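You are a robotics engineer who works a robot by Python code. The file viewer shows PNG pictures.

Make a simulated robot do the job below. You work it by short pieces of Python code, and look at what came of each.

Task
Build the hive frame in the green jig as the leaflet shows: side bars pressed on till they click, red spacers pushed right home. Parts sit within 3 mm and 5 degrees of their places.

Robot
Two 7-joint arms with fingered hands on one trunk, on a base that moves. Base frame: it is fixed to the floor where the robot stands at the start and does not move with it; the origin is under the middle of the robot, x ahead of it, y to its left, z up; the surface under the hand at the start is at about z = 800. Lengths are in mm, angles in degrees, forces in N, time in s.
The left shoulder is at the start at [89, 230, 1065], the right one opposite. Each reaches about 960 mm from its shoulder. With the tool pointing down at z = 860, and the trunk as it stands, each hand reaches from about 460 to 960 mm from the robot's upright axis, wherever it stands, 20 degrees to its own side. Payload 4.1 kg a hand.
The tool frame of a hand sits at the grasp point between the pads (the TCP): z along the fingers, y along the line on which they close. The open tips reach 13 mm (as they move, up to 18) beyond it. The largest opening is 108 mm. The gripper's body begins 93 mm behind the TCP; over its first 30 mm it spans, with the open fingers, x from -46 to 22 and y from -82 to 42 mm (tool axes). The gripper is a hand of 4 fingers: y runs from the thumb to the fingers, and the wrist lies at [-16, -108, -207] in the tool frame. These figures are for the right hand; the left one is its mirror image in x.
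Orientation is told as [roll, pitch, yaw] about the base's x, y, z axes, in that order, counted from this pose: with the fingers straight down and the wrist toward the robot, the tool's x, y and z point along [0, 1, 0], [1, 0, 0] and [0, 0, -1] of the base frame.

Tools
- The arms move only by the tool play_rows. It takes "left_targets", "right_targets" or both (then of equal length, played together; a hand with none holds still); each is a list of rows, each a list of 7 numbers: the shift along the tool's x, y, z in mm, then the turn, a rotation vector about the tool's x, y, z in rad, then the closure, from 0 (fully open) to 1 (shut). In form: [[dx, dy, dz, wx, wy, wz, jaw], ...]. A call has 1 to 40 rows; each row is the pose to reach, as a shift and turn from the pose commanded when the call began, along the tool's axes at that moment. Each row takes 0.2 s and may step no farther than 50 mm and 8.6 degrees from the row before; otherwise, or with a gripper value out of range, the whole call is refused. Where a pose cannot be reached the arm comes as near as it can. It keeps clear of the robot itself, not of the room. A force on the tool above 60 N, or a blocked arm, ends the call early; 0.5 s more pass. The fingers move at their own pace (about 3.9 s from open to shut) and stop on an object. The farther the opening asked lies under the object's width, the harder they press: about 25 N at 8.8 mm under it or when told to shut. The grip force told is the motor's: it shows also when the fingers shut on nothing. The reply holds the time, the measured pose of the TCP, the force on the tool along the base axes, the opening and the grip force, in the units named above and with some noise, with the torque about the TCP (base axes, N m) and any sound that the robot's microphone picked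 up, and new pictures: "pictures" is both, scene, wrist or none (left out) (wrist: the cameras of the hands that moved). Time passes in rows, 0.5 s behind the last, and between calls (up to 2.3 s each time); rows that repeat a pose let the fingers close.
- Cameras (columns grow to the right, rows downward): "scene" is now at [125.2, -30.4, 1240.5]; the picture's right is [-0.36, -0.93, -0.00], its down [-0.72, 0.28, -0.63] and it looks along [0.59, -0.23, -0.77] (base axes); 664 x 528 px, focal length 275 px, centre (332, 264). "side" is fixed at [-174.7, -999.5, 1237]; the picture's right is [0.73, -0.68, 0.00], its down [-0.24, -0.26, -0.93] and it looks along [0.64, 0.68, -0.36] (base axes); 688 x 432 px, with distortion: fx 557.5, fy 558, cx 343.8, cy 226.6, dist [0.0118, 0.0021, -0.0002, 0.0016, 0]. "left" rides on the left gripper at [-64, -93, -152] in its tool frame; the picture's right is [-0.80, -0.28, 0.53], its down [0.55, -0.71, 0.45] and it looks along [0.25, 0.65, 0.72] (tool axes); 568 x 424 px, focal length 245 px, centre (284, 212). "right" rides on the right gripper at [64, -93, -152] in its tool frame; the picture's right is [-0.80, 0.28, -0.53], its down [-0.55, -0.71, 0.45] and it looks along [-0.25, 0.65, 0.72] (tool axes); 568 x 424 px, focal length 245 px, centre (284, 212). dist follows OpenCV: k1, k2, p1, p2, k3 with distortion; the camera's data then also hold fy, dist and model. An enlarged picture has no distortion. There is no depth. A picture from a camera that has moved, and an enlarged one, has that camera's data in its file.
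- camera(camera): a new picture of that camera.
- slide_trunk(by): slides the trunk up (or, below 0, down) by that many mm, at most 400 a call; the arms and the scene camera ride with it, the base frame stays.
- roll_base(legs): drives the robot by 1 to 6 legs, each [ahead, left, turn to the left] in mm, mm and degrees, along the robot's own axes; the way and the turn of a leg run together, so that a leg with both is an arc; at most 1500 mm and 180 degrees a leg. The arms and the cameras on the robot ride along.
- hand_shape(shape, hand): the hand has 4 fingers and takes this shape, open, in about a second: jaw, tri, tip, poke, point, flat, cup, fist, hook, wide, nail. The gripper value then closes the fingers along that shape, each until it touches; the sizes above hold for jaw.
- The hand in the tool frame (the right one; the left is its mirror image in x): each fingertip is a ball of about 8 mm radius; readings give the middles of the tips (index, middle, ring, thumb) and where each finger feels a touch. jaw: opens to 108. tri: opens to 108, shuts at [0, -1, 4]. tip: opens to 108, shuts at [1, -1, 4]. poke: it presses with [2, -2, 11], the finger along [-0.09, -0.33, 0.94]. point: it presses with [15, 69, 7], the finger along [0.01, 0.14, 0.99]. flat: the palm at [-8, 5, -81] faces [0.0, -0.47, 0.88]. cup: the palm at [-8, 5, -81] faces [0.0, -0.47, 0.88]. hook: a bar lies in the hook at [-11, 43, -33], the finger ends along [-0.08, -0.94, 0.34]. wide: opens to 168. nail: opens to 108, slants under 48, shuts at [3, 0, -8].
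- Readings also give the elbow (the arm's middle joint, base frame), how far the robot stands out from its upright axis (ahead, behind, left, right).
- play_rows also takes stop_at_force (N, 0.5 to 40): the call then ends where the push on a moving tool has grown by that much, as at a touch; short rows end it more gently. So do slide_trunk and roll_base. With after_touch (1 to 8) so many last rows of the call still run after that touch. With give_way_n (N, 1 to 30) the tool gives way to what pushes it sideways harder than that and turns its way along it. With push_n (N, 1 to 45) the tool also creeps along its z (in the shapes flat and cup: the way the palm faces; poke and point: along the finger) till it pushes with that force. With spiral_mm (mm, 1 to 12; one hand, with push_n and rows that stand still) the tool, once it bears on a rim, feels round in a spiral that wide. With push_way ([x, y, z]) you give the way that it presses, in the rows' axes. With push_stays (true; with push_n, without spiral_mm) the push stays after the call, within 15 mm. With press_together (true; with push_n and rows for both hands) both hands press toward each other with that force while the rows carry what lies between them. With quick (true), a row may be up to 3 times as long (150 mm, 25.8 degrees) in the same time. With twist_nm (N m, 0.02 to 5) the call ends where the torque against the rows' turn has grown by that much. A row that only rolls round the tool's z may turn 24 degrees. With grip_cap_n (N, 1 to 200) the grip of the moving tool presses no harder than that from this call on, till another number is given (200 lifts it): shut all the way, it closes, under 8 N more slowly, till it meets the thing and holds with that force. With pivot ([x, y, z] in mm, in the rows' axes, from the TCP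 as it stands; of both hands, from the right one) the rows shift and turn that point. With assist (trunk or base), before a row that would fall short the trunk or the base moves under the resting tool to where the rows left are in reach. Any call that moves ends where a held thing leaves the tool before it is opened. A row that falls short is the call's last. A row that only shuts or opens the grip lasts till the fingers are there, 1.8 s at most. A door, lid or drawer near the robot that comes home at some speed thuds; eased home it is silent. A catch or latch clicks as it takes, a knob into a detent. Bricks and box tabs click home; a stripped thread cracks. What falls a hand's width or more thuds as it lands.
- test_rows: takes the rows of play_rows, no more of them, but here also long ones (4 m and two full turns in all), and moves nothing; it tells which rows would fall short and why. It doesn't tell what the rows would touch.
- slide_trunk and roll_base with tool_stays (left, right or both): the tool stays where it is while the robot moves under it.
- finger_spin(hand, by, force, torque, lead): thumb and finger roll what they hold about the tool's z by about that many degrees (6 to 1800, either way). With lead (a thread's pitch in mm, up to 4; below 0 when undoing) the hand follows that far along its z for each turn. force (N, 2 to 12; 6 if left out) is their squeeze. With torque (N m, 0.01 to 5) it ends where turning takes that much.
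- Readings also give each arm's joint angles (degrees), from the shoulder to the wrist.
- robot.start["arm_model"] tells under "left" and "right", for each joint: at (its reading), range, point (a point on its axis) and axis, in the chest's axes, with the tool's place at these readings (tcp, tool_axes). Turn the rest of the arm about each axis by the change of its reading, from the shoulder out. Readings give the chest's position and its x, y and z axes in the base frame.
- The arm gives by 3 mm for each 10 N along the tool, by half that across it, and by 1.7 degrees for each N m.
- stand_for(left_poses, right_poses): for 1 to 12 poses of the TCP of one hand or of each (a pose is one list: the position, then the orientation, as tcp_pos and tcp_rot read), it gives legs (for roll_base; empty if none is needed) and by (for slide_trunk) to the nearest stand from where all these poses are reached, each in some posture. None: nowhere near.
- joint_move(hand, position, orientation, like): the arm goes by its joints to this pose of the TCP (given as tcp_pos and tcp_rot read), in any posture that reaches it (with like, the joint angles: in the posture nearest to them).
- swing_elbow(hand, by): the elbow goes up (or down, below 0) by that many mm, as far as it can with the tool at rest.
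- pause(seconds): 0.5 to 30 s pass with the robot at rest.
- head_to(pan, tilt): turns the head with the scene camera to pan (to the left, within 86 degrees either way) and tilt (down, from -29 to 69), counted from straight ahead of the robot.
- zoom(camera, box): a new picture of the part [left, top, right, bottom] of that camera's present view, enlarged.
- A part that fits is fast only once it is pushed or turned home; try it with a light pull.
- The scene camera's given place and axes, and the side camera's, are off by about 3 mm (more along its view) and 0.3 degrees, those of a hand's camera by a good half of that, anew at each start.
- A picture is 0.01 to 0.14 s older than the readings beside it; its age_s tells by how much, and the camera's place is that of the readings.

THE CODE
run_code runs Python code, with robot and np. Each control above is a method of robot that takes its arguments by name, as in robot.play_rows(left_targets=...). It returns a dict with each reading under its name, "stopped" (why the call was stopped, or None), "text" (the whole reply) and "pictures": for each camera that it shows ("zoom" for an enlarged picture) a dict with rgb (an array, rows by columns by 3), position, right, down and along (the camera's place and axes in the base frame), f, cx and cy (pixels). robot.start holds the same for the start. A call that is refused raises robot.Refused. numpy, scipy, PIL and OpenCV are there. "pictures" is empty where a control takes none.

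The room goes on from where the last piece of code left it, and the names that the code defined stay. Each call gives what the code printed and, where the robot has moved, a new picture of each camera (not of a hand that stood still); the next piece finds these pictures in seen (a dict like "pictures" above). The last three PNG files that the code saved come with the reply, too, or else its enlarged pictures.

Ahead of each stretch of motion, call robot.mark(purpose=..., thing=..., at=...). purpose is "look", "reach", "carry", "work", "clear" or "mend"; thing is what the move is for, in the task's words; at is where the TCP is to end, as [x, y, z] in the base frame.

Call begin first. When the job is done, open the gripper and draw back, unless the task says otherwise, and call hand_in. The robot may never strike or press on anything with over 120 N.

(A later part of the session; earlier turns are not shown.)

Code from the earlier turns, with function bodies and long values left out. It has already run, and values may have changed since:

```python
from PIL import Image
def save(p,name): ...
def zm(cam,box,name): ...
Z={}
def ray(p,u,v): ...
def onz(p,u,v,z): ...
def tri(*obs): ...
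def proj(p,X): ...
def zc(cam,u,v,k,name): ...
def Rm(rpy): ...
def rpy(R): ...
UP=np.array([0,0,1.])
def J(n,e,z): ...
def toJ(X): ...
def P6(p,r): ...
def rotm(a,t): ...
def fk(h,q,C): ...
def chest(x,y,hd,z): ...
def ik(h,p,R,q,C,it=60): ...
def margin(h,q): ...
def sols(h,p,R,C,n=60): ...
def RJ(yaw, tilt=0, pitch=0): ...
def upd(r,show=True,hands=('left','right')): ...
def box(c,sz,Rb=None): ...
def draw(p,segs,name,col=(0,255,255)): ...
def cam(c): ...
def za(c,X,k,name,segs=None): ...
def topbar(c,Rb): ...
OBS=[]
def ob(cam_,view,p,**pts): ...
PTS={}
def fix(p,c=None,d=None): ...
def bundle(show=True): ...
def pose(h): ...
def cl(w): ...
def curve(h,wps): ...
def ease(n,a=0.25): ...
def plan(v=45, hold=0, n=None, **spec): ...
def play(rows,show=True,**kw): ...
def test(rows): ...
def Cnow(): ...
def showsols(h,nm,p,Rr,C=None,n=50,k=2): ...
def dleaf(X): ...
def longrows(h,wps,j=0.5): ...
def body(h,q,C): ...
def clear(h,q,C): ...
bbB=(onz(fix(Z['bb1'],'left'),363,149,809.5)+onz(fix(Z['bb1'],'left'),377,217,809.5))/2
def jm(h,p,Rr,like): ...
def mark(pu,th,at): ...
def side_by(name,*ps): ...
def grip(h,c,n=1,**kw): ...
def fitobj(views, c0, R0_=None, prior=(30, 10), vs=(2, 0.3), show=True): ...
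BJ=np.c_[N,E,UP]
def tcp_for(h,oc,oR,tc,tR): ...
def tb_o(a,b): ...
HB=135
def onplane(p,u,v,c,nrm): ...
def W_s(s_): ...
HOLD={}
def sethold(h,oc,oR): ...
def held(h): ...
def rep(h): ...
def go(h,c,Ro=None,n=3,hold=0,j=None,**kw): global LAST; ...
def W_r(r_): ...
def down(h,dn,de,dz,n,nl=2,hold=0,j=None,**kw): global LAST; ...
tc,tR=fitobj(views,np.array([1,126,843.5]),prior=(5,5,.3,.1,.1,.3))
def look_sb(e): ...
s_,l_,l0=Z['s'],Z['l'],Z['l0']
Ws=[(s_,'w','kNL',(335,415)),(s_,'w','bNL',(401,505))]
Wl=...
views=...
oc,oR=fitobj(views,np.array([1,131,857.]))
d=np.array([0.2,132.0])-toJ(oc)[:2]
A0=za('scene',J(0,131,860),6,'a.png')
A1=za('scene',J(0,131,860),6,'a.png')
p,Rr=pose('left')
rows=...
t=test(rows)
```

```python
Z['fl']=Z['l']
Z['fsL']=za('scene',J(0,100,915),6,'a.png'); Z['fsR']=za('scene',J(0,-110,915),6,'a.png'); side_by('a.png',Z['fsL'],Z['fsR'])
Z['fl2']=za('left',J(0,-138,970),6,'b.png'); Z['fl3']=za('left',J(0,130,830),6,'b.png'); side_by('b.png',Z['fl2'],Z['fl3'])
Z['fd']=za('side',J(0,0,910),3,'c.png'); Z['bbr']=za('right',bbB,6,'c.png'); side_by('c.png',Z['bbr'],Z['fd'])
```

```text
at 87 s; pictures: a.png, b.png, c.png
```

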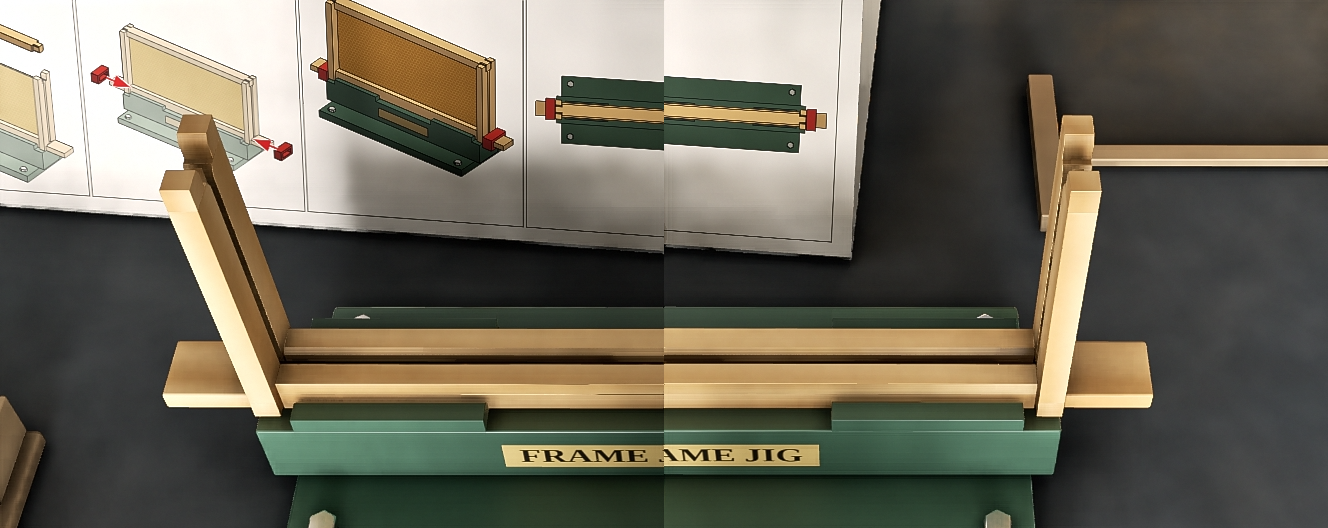

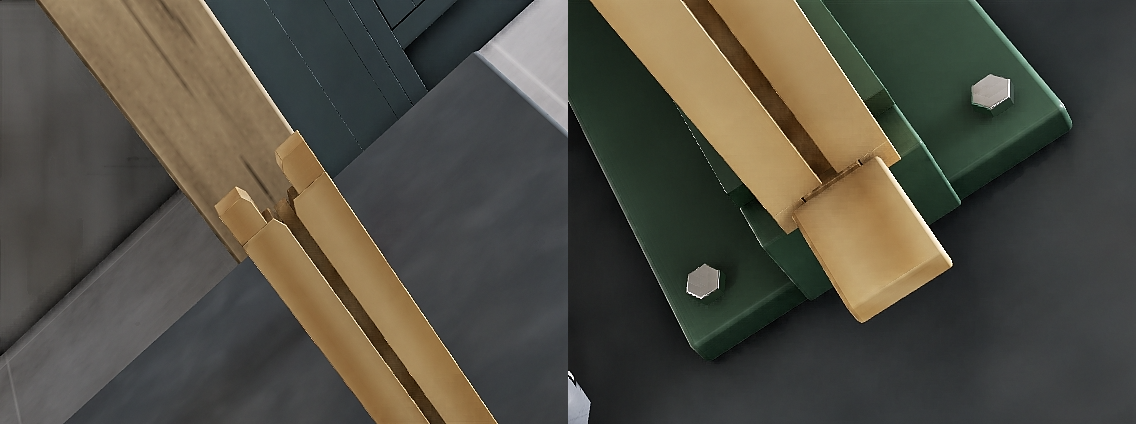

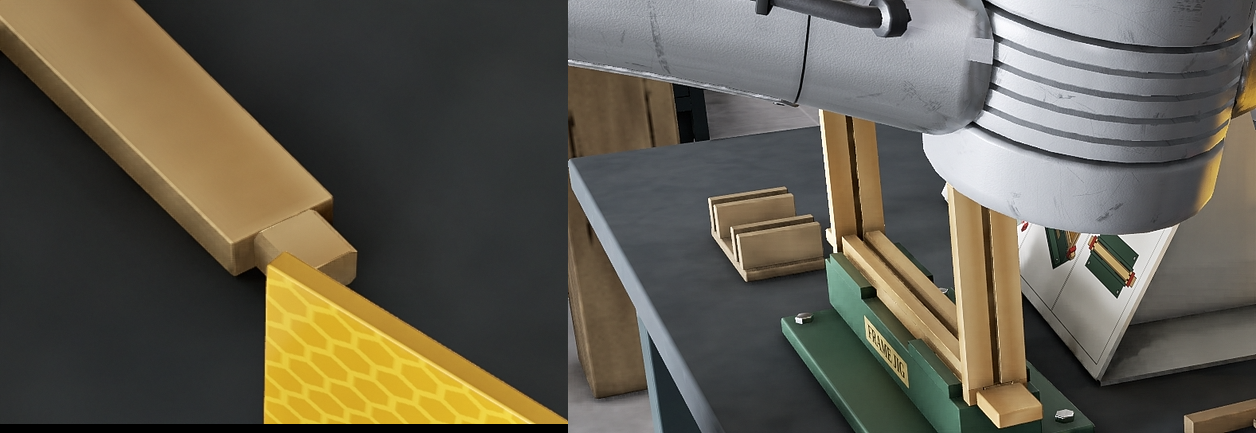

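```python
sL,sR,f1,f2,f3=Z['fsL'],Z['fsR'],Z['fl'],Z['fl2'],Z['fl3']
Ws=[(sL,'w','kNL',(257,431)),(sL,'w','bNL',(322,522)),(sR,'w','kNR',(1060-664,430))]
Wl=[(f1,'w','bNR',(367,41)),(f1,'w','bFR',(166,198)),(f3,'w','bNL',(991-568,91)),(f3,'w','bFL',(703-568,280))]
views=[('scene',Ws+[(sL,'o',(-17,5,0),(255,416)),(sL,'o',(-17,-5,0),(280,416)),(sL,'o',(-17,5,HB),(159,190)),(sL,'o',(-17,-5,HB),(189,190)),(sL,'o',(17,5,HB),(183,114)),(sL,'o',(17,-5,HB),(212,114))]),
('left',Wl+[(f1,'o',(-17,-5,HB),(317,99)),(f1,'o',(-17,5,HB),(335,124)),(f1,'o',(17,-5,HB),(175,207)),(f1,'o',(17,5,HB),(189,236)),(f1,'o',(-17,5,124),(363,164)),(f1,'o',(17,5,124),(220,271)),(f3,'o',(-17,5,0),(901-568,159)),(f3,'o',(17,5,0),(789-568,234))])]
SBL=fitobj(views,np.array([0,131.5,843.5]))
views=[('scene',Ws+[(sR,'o',(-17,5,0),(1037-664,416)),(sR,'o',(-17,-5,0),(1062-664,416)),(sR,'o',(-17,5,HB),(1071-664,191)),(sR,'o',(-17,-5,HB),(1101-664,191)),(sR,'o',(17,5,HB),(1063-664,115)),(sR,'o',(17,-5,HB),(1092-664,115))]),
('left',Wl+[(f2,'o',(-17,-5,HB),(297,130)),(f2,'o',(17,-5,HB),(214,206)),(f2,'o',(-17,5,124),(326,173)),(f2,'o',(17,5,124),(243,247))])]
SBR=fitobj(views,np.array([0,-138,843.5]))
for nm,(c_,R_) in (('L',SBL),('R',SBR)): print(nm,'top',toJ(c_+R_@[0,0,124]))
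pl=fix(f1)
for uv in [(363,164),(220,271),(307,205),(307,224),(291,238),(273,232),(316,198),(262,239),(296,152),(226,208)]:
    print(uv,(onplane(pl,*uv,SBL[0]+5*SBL[1][:,1],SBL[1][:,1])-SBL[0])@SBL[1])
pb=fix(Z['bbr'])
print([toJ(onz(pb,u,v,z)) for u,v,z in [(232,243,810.5),(331,196,810.5),(235,276,799.6),(357,251,809),(267,263,921.5),(285,252,921.5)]])
r=play(plan(right=([(J(314.5,-243,903),RJ(0,0,2.7))],None),n=6),stop_at_force=4)
if not r['stopped']: r=grip('right',1.0,grip_cap_n=8)
```

```text
centre [  0.03 132.78 845.15] rot(n,e,z) [ 0.15  0.22 -0.02] sd [0.34 0.36 0.48 0.17 0.17 0.42] 
 views [ 0.09 -0.01 -0.04  0.    0.    0.03  1.36  0.85  0.68  0.   -0.1  -0.1 ] 
 res [[-0.7, -0.1], [0.2, 1.0], [0.8, 0.1], [-1.5, -1.2], [-0.7, -1.1], [-0.2, 0.4], [0.5, 0.5], [0.5, 0.0], [1.0, 0.1], [0.2, 0.5], [0.3, 0.0], [0.6, -0.6], [-1.8, 0.6], [0.6, -1.1], [0.9, -0.3], [-0.0, 2.1], [0.4, 0.6], [-0.3, -0.7], [-0.7, 1.0], [1.0, -1.2], [-1.9, -0.7]]
centre [  -0.67 -137.72  845.61] rot(n,e,z) [-0.06  0.4  -0.65] sd [0.58 0.52 0.51 0.2  0.23 0.66] 
 views [ 0.05 -0.11 -0.2   0.01  0.   -0.02  0.52 -0.43 -0.11 -0.14 -0.04  0.09] 
 res [[-0.8, -0.3], [-0.0, 0.9], [0.6, 0.5], [-0.3, -0.4], [0.4, -0.1], [-0.5, -0.3], [0.1, -0.0], [0.1, -0.3], [0.4, -0.0], [-1.0, 0.0], [-0.3, 0.0], [0.7, -0.8], [-0.7, 0.7], [0.5, -0.1], [0.7, 0.9], [0.0, -1.5], [-0.0, 0.5]]
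L top [  0.5 132.5 969.1]
R top [   0.2 -137.6  969.6]
(363, 164) [-17.    5.  125.3]
(220, 271) [ 16.7   5.  125.6]
(307, 205) [ -4.2   5.  125.6]
(307, 224) [ -2.    5.  121.9]
(291, 238) [  2.    5.  121.5]
(273, 232) [  4.    5.  125.4]
(316, 198) [ -6.3   5.  125.6]
(262, 239) [  6.5   5.  125.6]
(296, 152) [ -8.3   5.  136.9]
(226, 208) [  8.2   5.  136.6]
[array([364.8, -60.9, 810.5]), array([383.6, -65.5, 810.5]), array([364.4, -61.3, 799.6]), array([377.3, -75.4, 809. ]), array([ 313. , -109.8,  921.5]), array([ 315.3, -110.1,  921.5])]
t 89.0 stopped: None
  right J [ 314.2 -244.2  904.4] rot [-0.1, 2.7, -13.4] F(n,e,z) [ 0.6  0.4 -0.3] M [-0.01, 0.01, 0.03] w 25.6 gf 0.1 q [ 64.  39. -59.  78.  46. -69.  53.]
  * right joints allow a turn about the tool's z of [80.0, -70.0]
t 90.9 stopped: None
  right J [ 314.2 -244.4  904.4] rot [-0.1, 2.6, -13.2] F(n,e,z) [-0.1 -0.2  0.1] M [-0.02, -0.02, 0.07] w 2.0 gf 8.4 q [ 64.  39. -59.  79.  46. -69.  53.]
  * left_mean force [0.0, 0.13, -0.01]
  * right_mean force [-0.08, -0.15, 0.34]
  * right_touch [[9.0, -1.6, 4.0], [-10.0, -2.0, 3.4], [-27.4, -1.9, 0.2], [1.8, -4.6, 1.6]]
  * right joints allow a turn about the tool's z of [80.0, -70.0]
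  tips [[9.5, 3.9, 3.6], [-10.1, 6.0, 3.3], [-27.6, 3.2, 1.3], [0.1, -10.7, 3.5]]
at 91 s; pictures: scene, right, side
```

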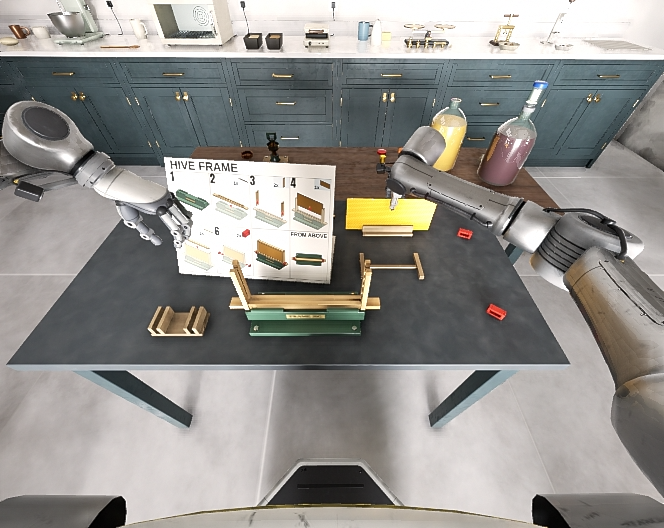

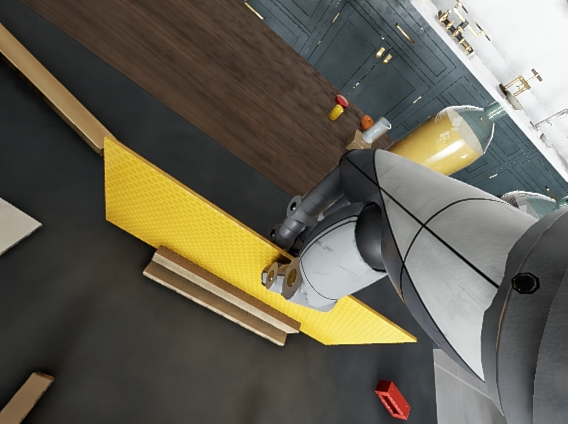

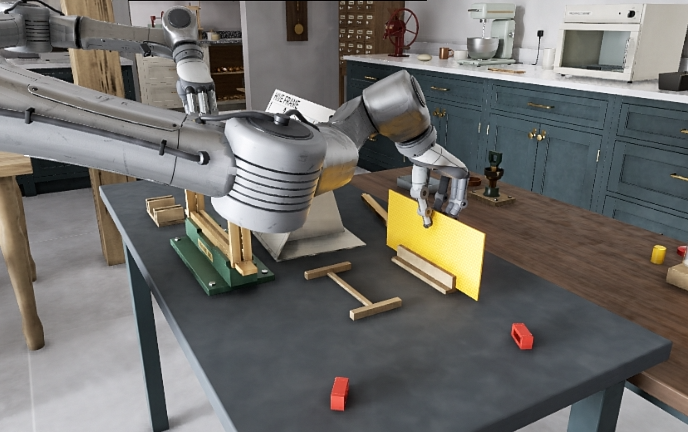

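```python
p,Rr=pose('right')
wps=[(p+[0,0,15],Rr),(p+[0,0,40],Rr),(J(270,-255,1030),RJ(0,0,1)),(J(110,-225,1100),RJ(0)),(J(20,-50,1102),RJ(0)),(J(3,-3.5,1090),RJ(0))]
rows=plan(right=(wps,None),v=30)
t=test(rows)
t2=test(longrows('right',wps+[(J(3,-3.5,z),RJ(0)) for z in (1050,1000,950)]))
for y,pi in ((-5,0),(5,0),(0,3),(0,-3)):
    print(y,pi);t2=test(longrows('right',wps+[(J(3,-3.5,z),RJ(y,0,pi)) for z in (1085,1050,1000,950)]))
```

```text
24 rows: every row is in reach
right fingertips at the last pose, as now bent (base frame): [[323.0, -125.0, 1086.0], [319.0, -144.0, 1087.0], [313.0, -161.0, 1089.0], [306.0, -130.0, 1087.0]]
9 rows: every row is in reach
right fingertips at the last pose, as now bent (base frame): [[323.0, -125.0, 946.0], [319.0, -144.0, 947.0], [313.0, -161.0, 949.0], [306.0, -129.0, 947.0]]
-5 0
10 rows: every row is in reach
right fingertips at the last pose, as now bent (base frame): [[323.0, -125.0, 946.0], [318.0, -144.0, 947.0], [310.0, -160.0, 949.0], [307.0, -128.0, 947.0]]
5 0
10 rows: every row is in reach
right fingertips at the last pose, as now bent (base frame): [[322.0, -124.0, 946.0], [320.0, -143.0, 947.0], [315.0, -161.0, 949.0], [306.0, -130.0, 947.0]]
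0 3
10 rows: every row is in reach
right fingertips at the last pose, as now bent (base frame): [[322.0, -125.0, 945.0], [319.0, -144.0, 946.0], [313.0, -161.0, 948.0], [306.0, -129.0, 947.0]]
0 -3
10 rows: every row is in reach
right fingertips at the last pose, as now bent (base frame): [[323.0, -125.0, 946.0], [319.0, -144.0, 947.0], [313.0, -161.0, 949.0], [306.0, -129.0, 946.0]]
at 91 s; pictures: scene, side
```

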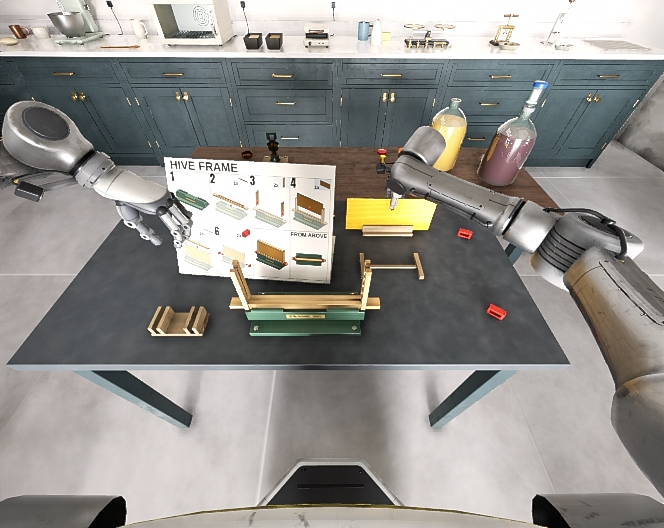

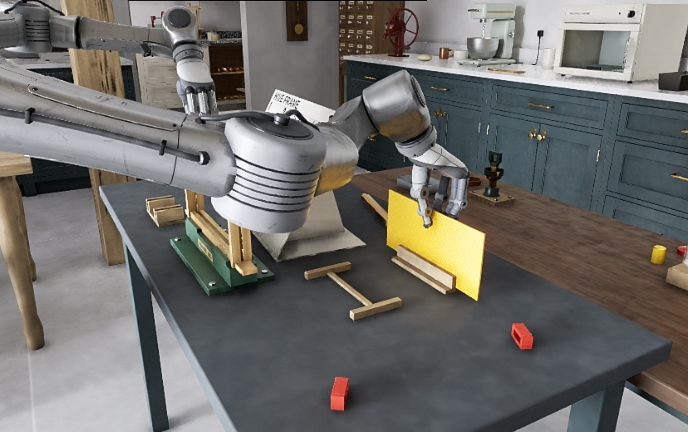

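```python
mark('carry','foundation sheet',J(3,-3.5,951))
r=play(rows); print(r['right_fingertips'])
def look_sh(z=985):
    Z['sL']=za('scene',J(0,100,z),6,'a.png'); Z['sR']=za('scene',J(0,-110,z),6,'a.png'); side_by('a.png',Z['sL'],Z['sR'])
    Z['l1']=za('left',J(0,132,970),6,'b.png'); Z['l2']=za('left',J(0,-138,970),6,'b.png'); side_by('b.png',Z['l1'],Z['l2'])
    Z['r1']=za('right',J(0,132,980),5,'c.png'); Z['r2']=za('right',J(0,-138,980),5,'c.png'); side_by('c.png',Z['r1'],Z['r2'])
look_sh()
```

```text
t 96.2 stopped: None
  right J [   5.9   -2.1 1089.5] rot [0.1, -0.1, -13.9] F(n,e,z) [ 0.   0.3 -0.5] M [0.0, 0.02, 0.01] w 1.1 gf 8.1 q [100.  35. -74. 131.  68. -99. 116.]
  * right_touch [[8.6, -1.5, 5.1], [-9.2, -3.3, 2.9], [-27.5, -4.2, 0.2], [0.5, -4.8, 3.1]]
  * right joints allow a turn about the tool's z of [90.0, -270.0]
[[9.0, 5.8, 4.1], [-9.8, 4.4, 4.4], [-28.4, 2.3, 0.1], [0.1, -10.7, 3.5]]
at 96 s; pictures: scene, right, side, a.png, b.png, c.png
```

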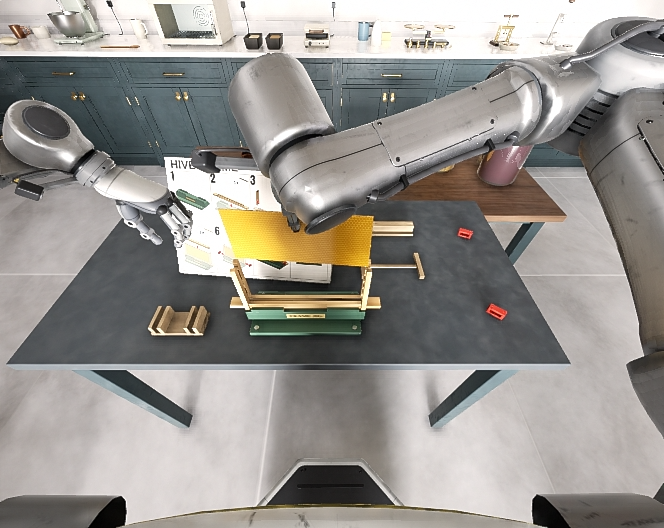

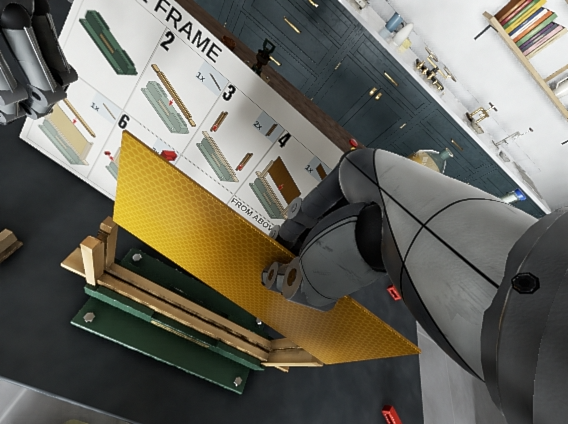

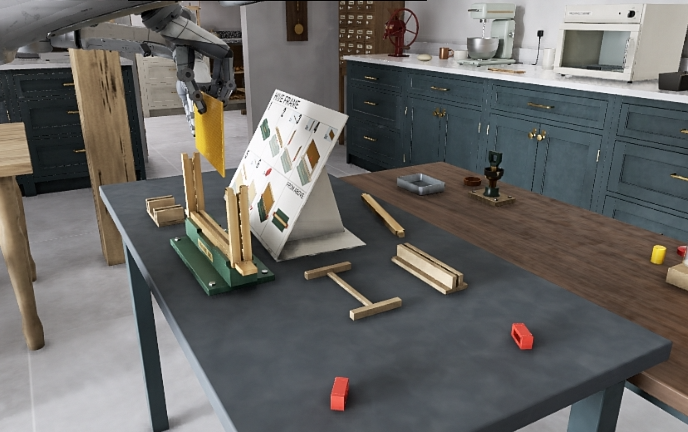

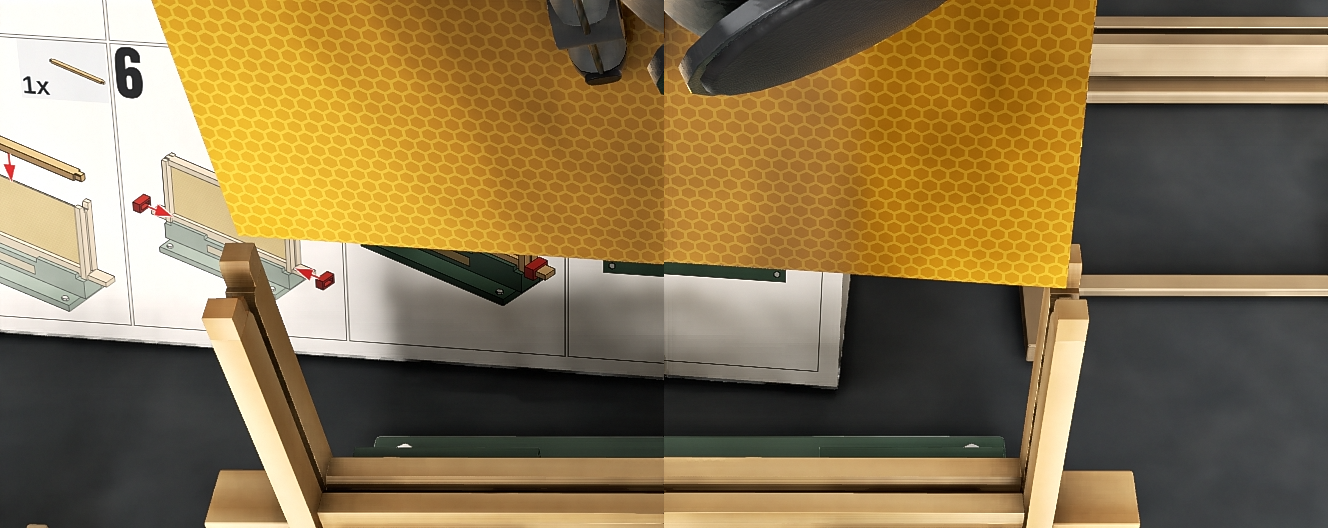

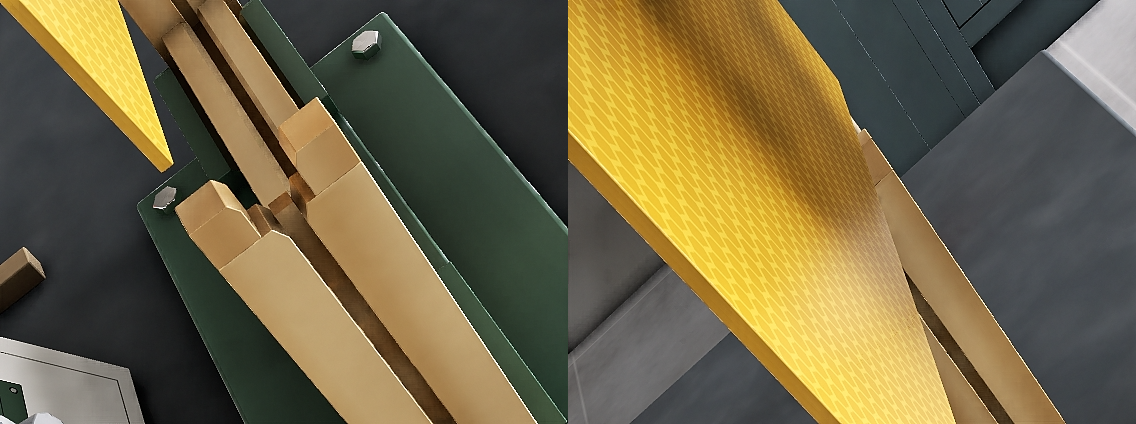

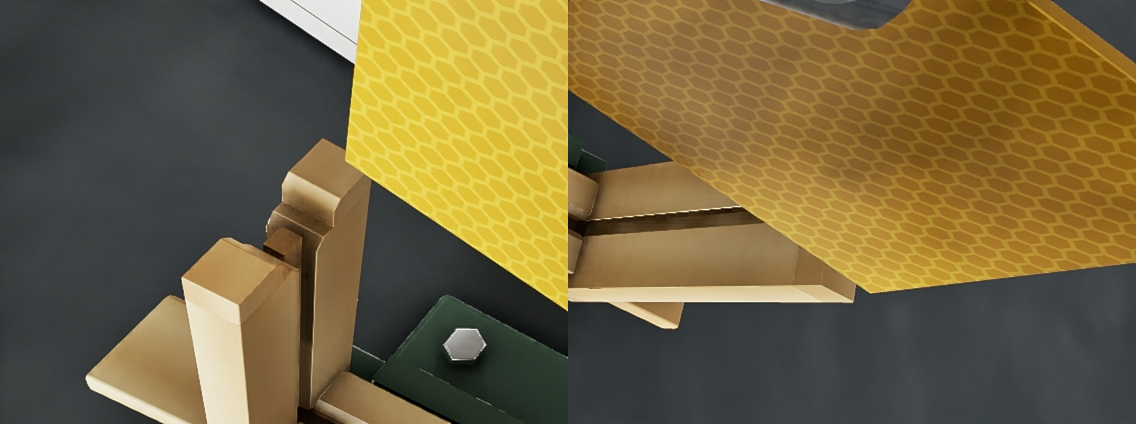

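```python
Z['d1']=za('side',J(0,0,975),6,'a.png'); Z['d2']=za('side',J(0,0,1080),6,'a.png'); side_by('a.png',Z['d1'],Z['d2'])
Z['r3']=zc('right',124,131,6,'b.png'); Z['r4']=zc('right',420,352,6,'b.png'); side_by('b.png',Z['r3'],Z['r4'])
Z['s3']=zc('scene',240,225,6,'c.png'); Z['s4']=zc('scene',360,225,6,'c.png'); side_by('c.png',Z['s3'],Z['s4'])
```

```text
at 96 s; pictures: a.png, b.png, c.png
```

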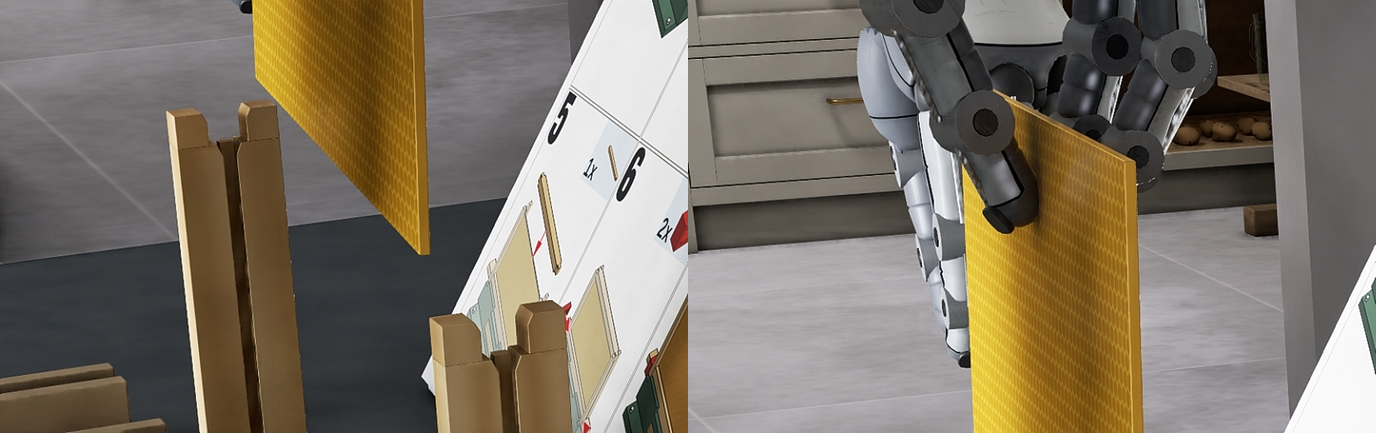

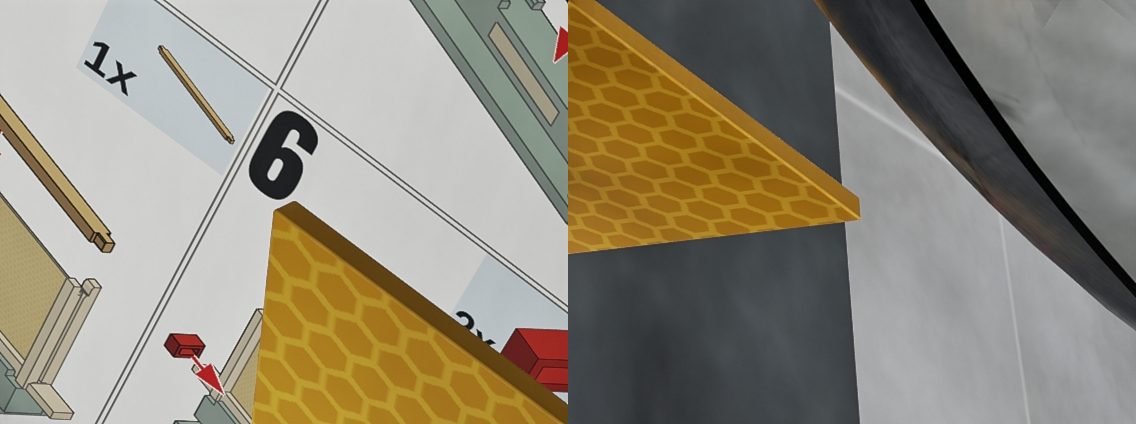

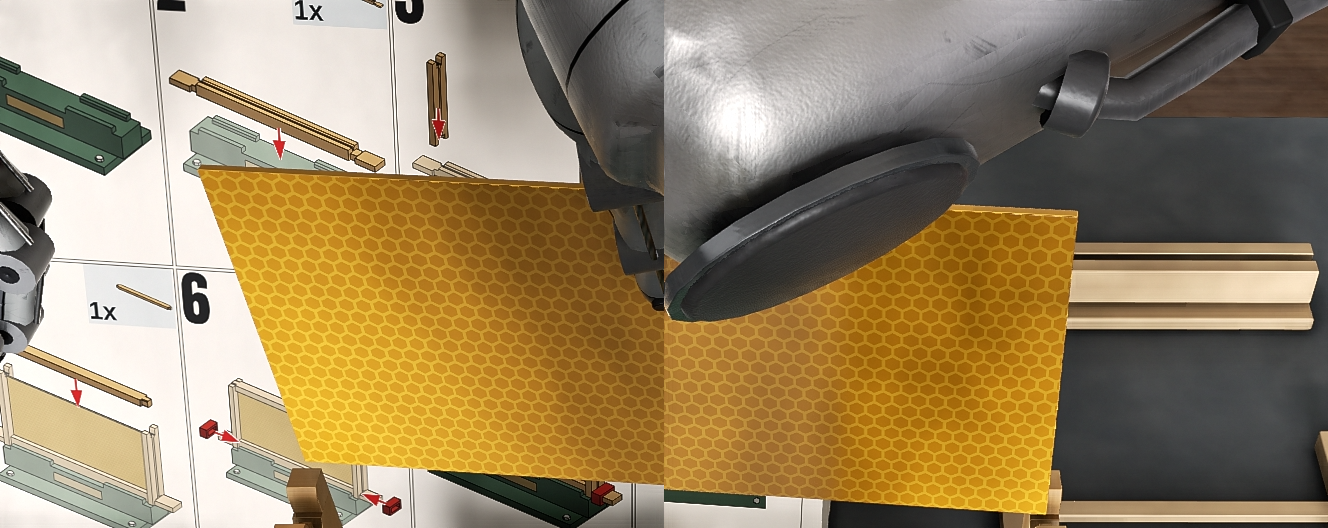

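```python
g=Z
ob('scene',5,g['fsL'],kNL=(257,431),LT1=(159,190),LT2=(189,190),LT3=(183,114),LT4=(212,114))
ob('scene',5,g['fsR'],kNR=(396,430),RT1=(437,191),RT2=(407,191),RT3=(428,115),RT4=(399,115))
ob('left',5,g['fl'],bNR=(367,41),bFR=(166,198),LT1=(335,124),LT2=(317,99),LT3=(189,236),LT4=(175,207))
ob('left',5,g['fl2'],RT1=(297,130),RT3=(214,206))
ob('left',5,g['fl3'],bNL=(423,91),bFL=(135,280))
ob('side',0,g['d1'],LT1=(167,111),LT2=(174,117),LT4=(276,105),RT2=(429,318),RT1=(443,326),RT3=(566,309))
ob('right',6,g['r1'],LT1=(181,278),LT2=(239,306),LT3=(325,138),bFL=(464,343))
ob('right',6,g['r2'],RT2=(287,302))
ob('scene',6,g['sL'],LT1=(202,319),LT2=(232,319),LT3=(225,242),LT4=(254,242))
ob('scene',6,g['sR'],RT1=(425,319),RT2=(395,319),RT3=(416,244))
OBS[:]=[o for o in OBS if o[0]!='RT4']
bundle(False); print([(k,toJ(PTS[k])) for k in PTS if k[1]=='T' and k[0] in 'LR'])
SW,SH,STK=132,114,1.2
views=[('scene',[(g['sL'],'w','LT1',(202,319)),(g['sL'],'w','LT2',(232,319)),(g['sL'],'w','LT4',(254,242)),(g['sR'],'w','RT1',(425,319)),(g['sR'],'w','RT2',(395,319)),
  (g['sL'],'o',(-STK,SW,0),(237,235)),(g['sR'],'o',(-STK,-SW,0),(403,289)),(g['s3'],'o',(-STK,SW,SH),(199,171)),(g['s4'],'o',(-STK,-SW,SH),(413,216))]),
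('left',[(g['l1'],'w','LT1',(335,123)),(g['l1'],'w','LT2',(317,97)),(g['l1'],'w','LT4',(174,206)),(g['l1'],'w','bNR',(366,40)),(g['l2'],'w','RT1',(297,129)),(g['l1'],'o',(-STK,SW,0),(173,164)),(g['l1'],'o',(STK,SW,0),(163,172)),(g['l2'],'o',(-STK,-SW,0),(269,81))]),
('right',[(g['r1'],'w','LT1',(181,278)),(g['r1'],'w','LT2',(239,306)),(g['r1'],'w','LT3',(325,138)),(g['r2'],'w','RT2',(287,302)),(g['r1'],'o',(-STK,SW,0),(345,160)),(g['r2'],'o',(-STK,-SW,0),(302,293)),(g['r3'],'o',(-STK,SW,SH),(274,211)),(g['r4'],'o',(-STK,-SW,SH),(292,219))]),
('side',[(g['d1'],'w','LT2',(174,117)),(g['d1'],'w','RT1',(443,326)),(g['d1'],'o',(-STK,SW,0),(256,78)),(g['d1'],'o',(-STK,-SW,0),(419,255)),(g['d2'],'o',(-STK,-SW,SH),(1124-688,162))])]
oc,oR=fitobj(views,np.array([3,-2,992.])); sethold('right',oc,oR)
```

```text
{'scene': array([ 2.73, -3.14, -1.11, -0.03,  0.08, -0.02]), 'side': array([ 1.43,  1.44, -0.44,  0.12, -0.07,  0.03]), 'left': array([ 0.39, -0.37,  0.59, -0.14, -0.1 ,  0.16]), 'right': array([-0.65,  0.05, -1.45,  0.12,  0.03,  0.15])}
{('left', 1): array([ 0.1 ,  0.23,  0.09, -0.01,  0.03,  0.07]), ('right', 0): array([-0.01,  0.01, -0.41, -0.01, -0.03, -0.02]), ('right', 1): array([-0.04,  0.32, -0.18, -0.05, -0.03, -0.03]), ('scene', 0): array([-0.48, -0.07,  0.03,  0.  , -0.02, -0.  ]), ('scene', 1): array([ 0.08,  0.07,  0.53, -0.01, -0.01,  0.  ]), ('left', 2): array([ 0.06,  0.12, -0.15, -0.02, -0.02, -0.02]), ('right', 2): array([ 0.59, -0.31, -0.42,  0.06,  0.08,  0.03]), ('left', 3): array([-0.33, -0.34,  0.24,  0.03, -0.03, -0.01]), ('right', 3): array([ 0.27,  0.14, -0.1 , -0.02,  0.02,  0.01]), ('scene', 3): array([-0.  ,  0.05, -0.01, -0.01, -0.  ,  0.  ]), ('left', 5): array([ 0.22, -0.08, -0.15, -0.04,  0.  ,  0.  ]), ('right', 6): array([-1.39, -0.15,  4.28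,  0.04, -0.03,  0.03]), ('scene', 5): array([ 0.32, -0.07, -0.32,  0.  ,  0.02, -0.  ]), ('scene', 6): array([ 0.15, -0.08, -0.19,  0.01,  0.02, -0.  ])}
rms 1.0742589626524774 [('kNR', 'side', 0, array([-0.7,  2.5])), ('kFR', 'left', 1, array([-10.9,   2.4])), ('tA', 'right', 0, array([ 7.6, -0.4])), ('p3', 'right', 1, array([0.2, 2.8])), ('p2', 'scene', 1, array([1.2, 2.7])), ('uRN', 'scene', 3, array([1.2, 2.7])), ('kFR', 'right', 3, array([0.5, 3.5])), ('RT2', 'scene', 5, array([ 3.2, -0.2])), ('RT2', 'right', 6, array([-7.8, -0.9])), ('RT2', 'scene', 6, array([2.6, 0.4]))]
[('LT1', array([-17.1, 136.6, 981.7])), ('LT2', array([-17. , 126.8, 981.6])), ('LT3', array([ 16.6, 136.7, 981.7])), ('LT4', array([ 16.5, 126.8, 982. ])), ('RT1', array([ -17.1, -143.5,  981.8])), ('RT2', array([ -17.9, -134.5,  982.5])), ('RT3', array([  16.6, -143.8,  981.6]))]
centre [ -2.28  -2.37 994.97] rot(n,e,z) [-1.53  3.22 -6.5 ] sd [0.17 0.16 0.18 0.06 0.16 0.07] 
 views [-0.16  0.02  0.28  0.02  0.02 -0.02  0.53 -0.31  1.07 -0.05 -0.04  0.04  1.88 -0.35  0.23  0.19 -0.06 -0.07  0.07  0.04  0.03 -0.01  0.01  0.  ] 
 res [[-0.2, -0.6], [-0.0, -0.7], [0.7, 0.2], [0.9, 0.0], [3.9, 0.4], [1.2, -0.0], [-2.6, -1.9], [-1.2, 0.5], [-1.8, 1.7], [-0.1, -0.4], [-0.6, 0.4], [0.4, 0.3], [-0.1, 0.3], [-1.2, -1.6], [0.2, 0.0], [0.2, -0.3], [1.2, 1.2], [1.1, 0.0], [-0.7, 0.0], [-0.7, 1.1], [-25.2, -6.1], [0.4, -0.1], [2.7, 2.3], [0.1, -0.4], [0.3, 0.1], [0.1, -0.0], [-1.3, 0.4], [-0.2, -0.4], [0.8, -0.9], [1.3, 1.4]]
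at 96 s; pictures: none, as the robot has not moved
```

```python
OBS[:]=[(('RT1',)+o[1:]) if (o[0]=='RT2' and o[1]=='right') else o for o in OBS]
OBS[:]=[o for o in OBS if (o[0],o[1],o[2]) not in (('kFR','left',1),('tA','right',0))]
bundle(False); print([(k,toJ(PTS[k])) for k in PTS if (k[1]=='T' and k[0] in 'LR') or k[0] in 'kb'])
views[2][1][3]=(g['r2'],'w','RT1',(287,302))
oc,oR=fitobj(views,np.array([3,-2,992.])); sethold('right',oc,oR)
FC=(PTS['LT1']+PTS['LT3']+PTS['RT1']+PTS['RT3'])/4; print(toJ(FC))
w0=tcp_for('right',oc,oR,FC+8*UP,BJ); w1=tcp_for('right',oc,oR,FC-5*UP,BJ)
print(toJ(w1[0]),rpy(w1[1]))
test(longrows('right',[w0,w1]+[(w1[0]-UP*d,w1[1]) for d in (40,80,125)]));
```

```text
{'scene': array([ 0.83, -2.34, -0.6 , -0.01,  0.19, -0.08]), 'side': array([ 1.18,  0.87, -0.93,  0.07, -0.07, -0.03]), 'left': array([ 1.32,  0.09,  0.91, -0.14, -0.15,  0.13]), 'right': array([-0.25, -0.66, -2.23,  0.04,  0.06,  0.05])}
{('left', 1): array([0.13, 0.08, 0.02, 0.  , 0.03, 0.04]), ('right', 0): array([-0.38, -0.09, -0.39, -0.  , -0.06,  0.01]), ('right', 1): array([-0.08,  0.19, -0.18, -0.03, -0.03, -0.01]), ('scene', 0): array([-0.14,  0.01, -0.03,  0.  , -0.01, -0.02]), ('scene', 1): array([ 0.01,  0.03,  0.2 , -0.01,  0.  , -0.01]), ('left', 2): array([ 0.11,  0.11, -0.01, -0.02, -0.02, -0.02]), ('right', 2): array([ 0.24, -0.08, -0.04,  0.03,  0.05,  0.03]), ('left', 3): array([-0.45, -0.21,  0.18,  0.03, -0.04, -0.01]), ('right', 3): array([-0.01,  0.31,  0.03, -0.03,  0.01, -0.01]), ('scene', 3): array([ 0.02,  0.06, -0.02, -0.01,  0.  ,  0.  ]), ('left', 5): array([ 0.38,  0.04, -0.14, -0.03, -0.  ,  0.01]), ('right', 6): array([ 0.17, -0.45,  0.5 ,  0.05,  0.04, -0.01]), ('scene', 5): array([ 0.14, -0.09, -0.2 ,  0.  ,  0.01,  0.  ]), ('scene', 6): array([-0.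  , -0.08,  0.04,  0.01,  0.01,  0.01])}
rms 0.6134025611679089 [('p3', 'right', 1, array([0.2, 2.7])), ('p2', 'scene', 1, array([1.3, 2.7])), ('uRN', 'scene', 3, array([1.2, 2.6])), ('kFR', 'right', 3, array([-0. ,  2.5]))]
[('bFL', array([ 46.9, 112.5, 815.4])), ('bFR', array([  47.1, -117.5,  815.3])), ('bNL', array([-47.5, 112.3, 814.9])), ('bNR', array([ -47.2, -117.5,  815.3])), ('kFL', array([ 23.5, 136.2, 843.7])), ('kFR', array([  23.6, -140.9,  843.9])), ('kNL', array([-23.6, 136.2, 843.4])), ('kNR', array([ -23.4, -141.4,  843.6])), ('LT1', array([-17.5, 137.4, 981. ])), ('LT2', array([-17.4, 127.5, 980.9])), ('LT3', array([ 16.5, 137.4, 981.1])), ('LT4', array([ 16.2, 127.6, 981.3])), ('RT1', array([ -17.3, -142.5,  981.3])), ('RT2', array([ -17.5, -132.6,  981.2])), ('RT3', array([  16.5, -142.7,  981.1]))]
centre [ -2.78  -1.66 994.64] rot(n,e,z) [-1.63  3.27 -6.56] sd [0.15 0.15 0.16 0.06 0.14 0.06] 
 views [-0.14 -0.04  0.22  0.02  0.    0.    0.78  0.03  0.38 -0.04 -0.08  0.11 -0.08 -0.73  0.89 -0.01  0.04 -0.05  0.    0.    0.01 -0.    0.    0.  ] 
 res [[-0.4, -0.3], [0.2, -0.4], [0.7, 0.3], [0.7, 0.1], [0.4, 0.7], [1.4, 0.0], [-1.5, -1.7], [-1.0, -0.2], [-0.6, 1.1], [0.0, -0.3], [-0.6, 0.5], [0.6, 0.6], [-0.1, 0.3], [-1.2, -0.2], [0.1, -0.2], [0.0, -0.6], [1.2, -0.1], [0.3, -0.3], [-0.6, -0.0], [-0.6, -0.5], [0.5, 0.1], [0.1, -0.5], [2.1, 0.5], [0.1, 0.5], [-0.9, -0.1], [0.6, 0.3], [-1.0, 0.7], [0.2, -0.4], [-0.3, -1.7], [0.7, 0.9]]
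[ -0.4  -2.6 981.1]
[   3.    -5.  1071.3] [ 1.6 -3.4 -7.4]
5 rows: every row is in reach
right fingertips at the last pose, as now bent (base frame): [[319.0, -127.0, 942.0], [316.0, -145.0, 942.0], [311.0, -163.0, 946.0], [302.0, -133.0, 943.0]]
at 96 s; pictures: scene, side
```

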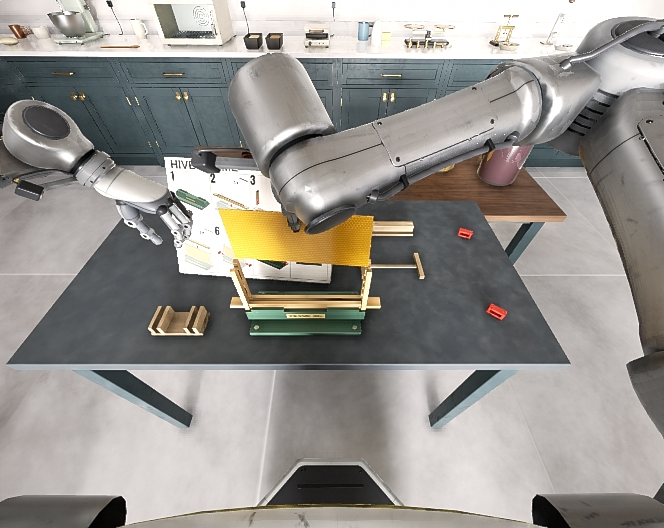

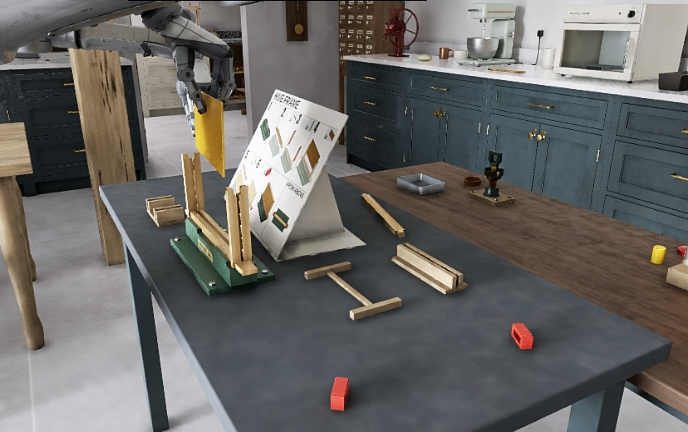

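```python
LAST=r=play(plan(right=([w0,w1],None),n=9),stop_at_force=2.5,show=False); rep('right'); print(r['right_fingertips'])
def look_sh(z=985):
    Z['sL']=za('scene',J(0,100,z),6,'a.png'); Z['sR']=za('scene',J(0,-110,z),6,'a.png'); side_by('a.png',Z['sL'],Z['sR'])
    Z['l1']=za('left',J(0,132,970),6,'b.png'); Z['d1']=za('side',J(0,0,975),6,'b.png'); side_by('b.png',Z['l1'],Z['d1'])
    Z['r1']=za('right',J(0,132,980),5,'c.png'); Z['r2']=za('right',J(0,-138,980),5,'c.png'); side_by('c.png',Z['r1'],Z['r2'])
look_sh()
```

```text
held [ -1.5  -0.8 976.3] rot [0.2 0.2 0.2] F [ 0.1 -0.4 -0.3] None []
[[9.0, 5.8, 4.1], [-10.1, 4.3, 3.0], [-28.4, 2.3, 0.1], [0.1, -10.7, 3.5]]
at 99 s; pictures: scene, right, side, a.png, b.png, c.png
```

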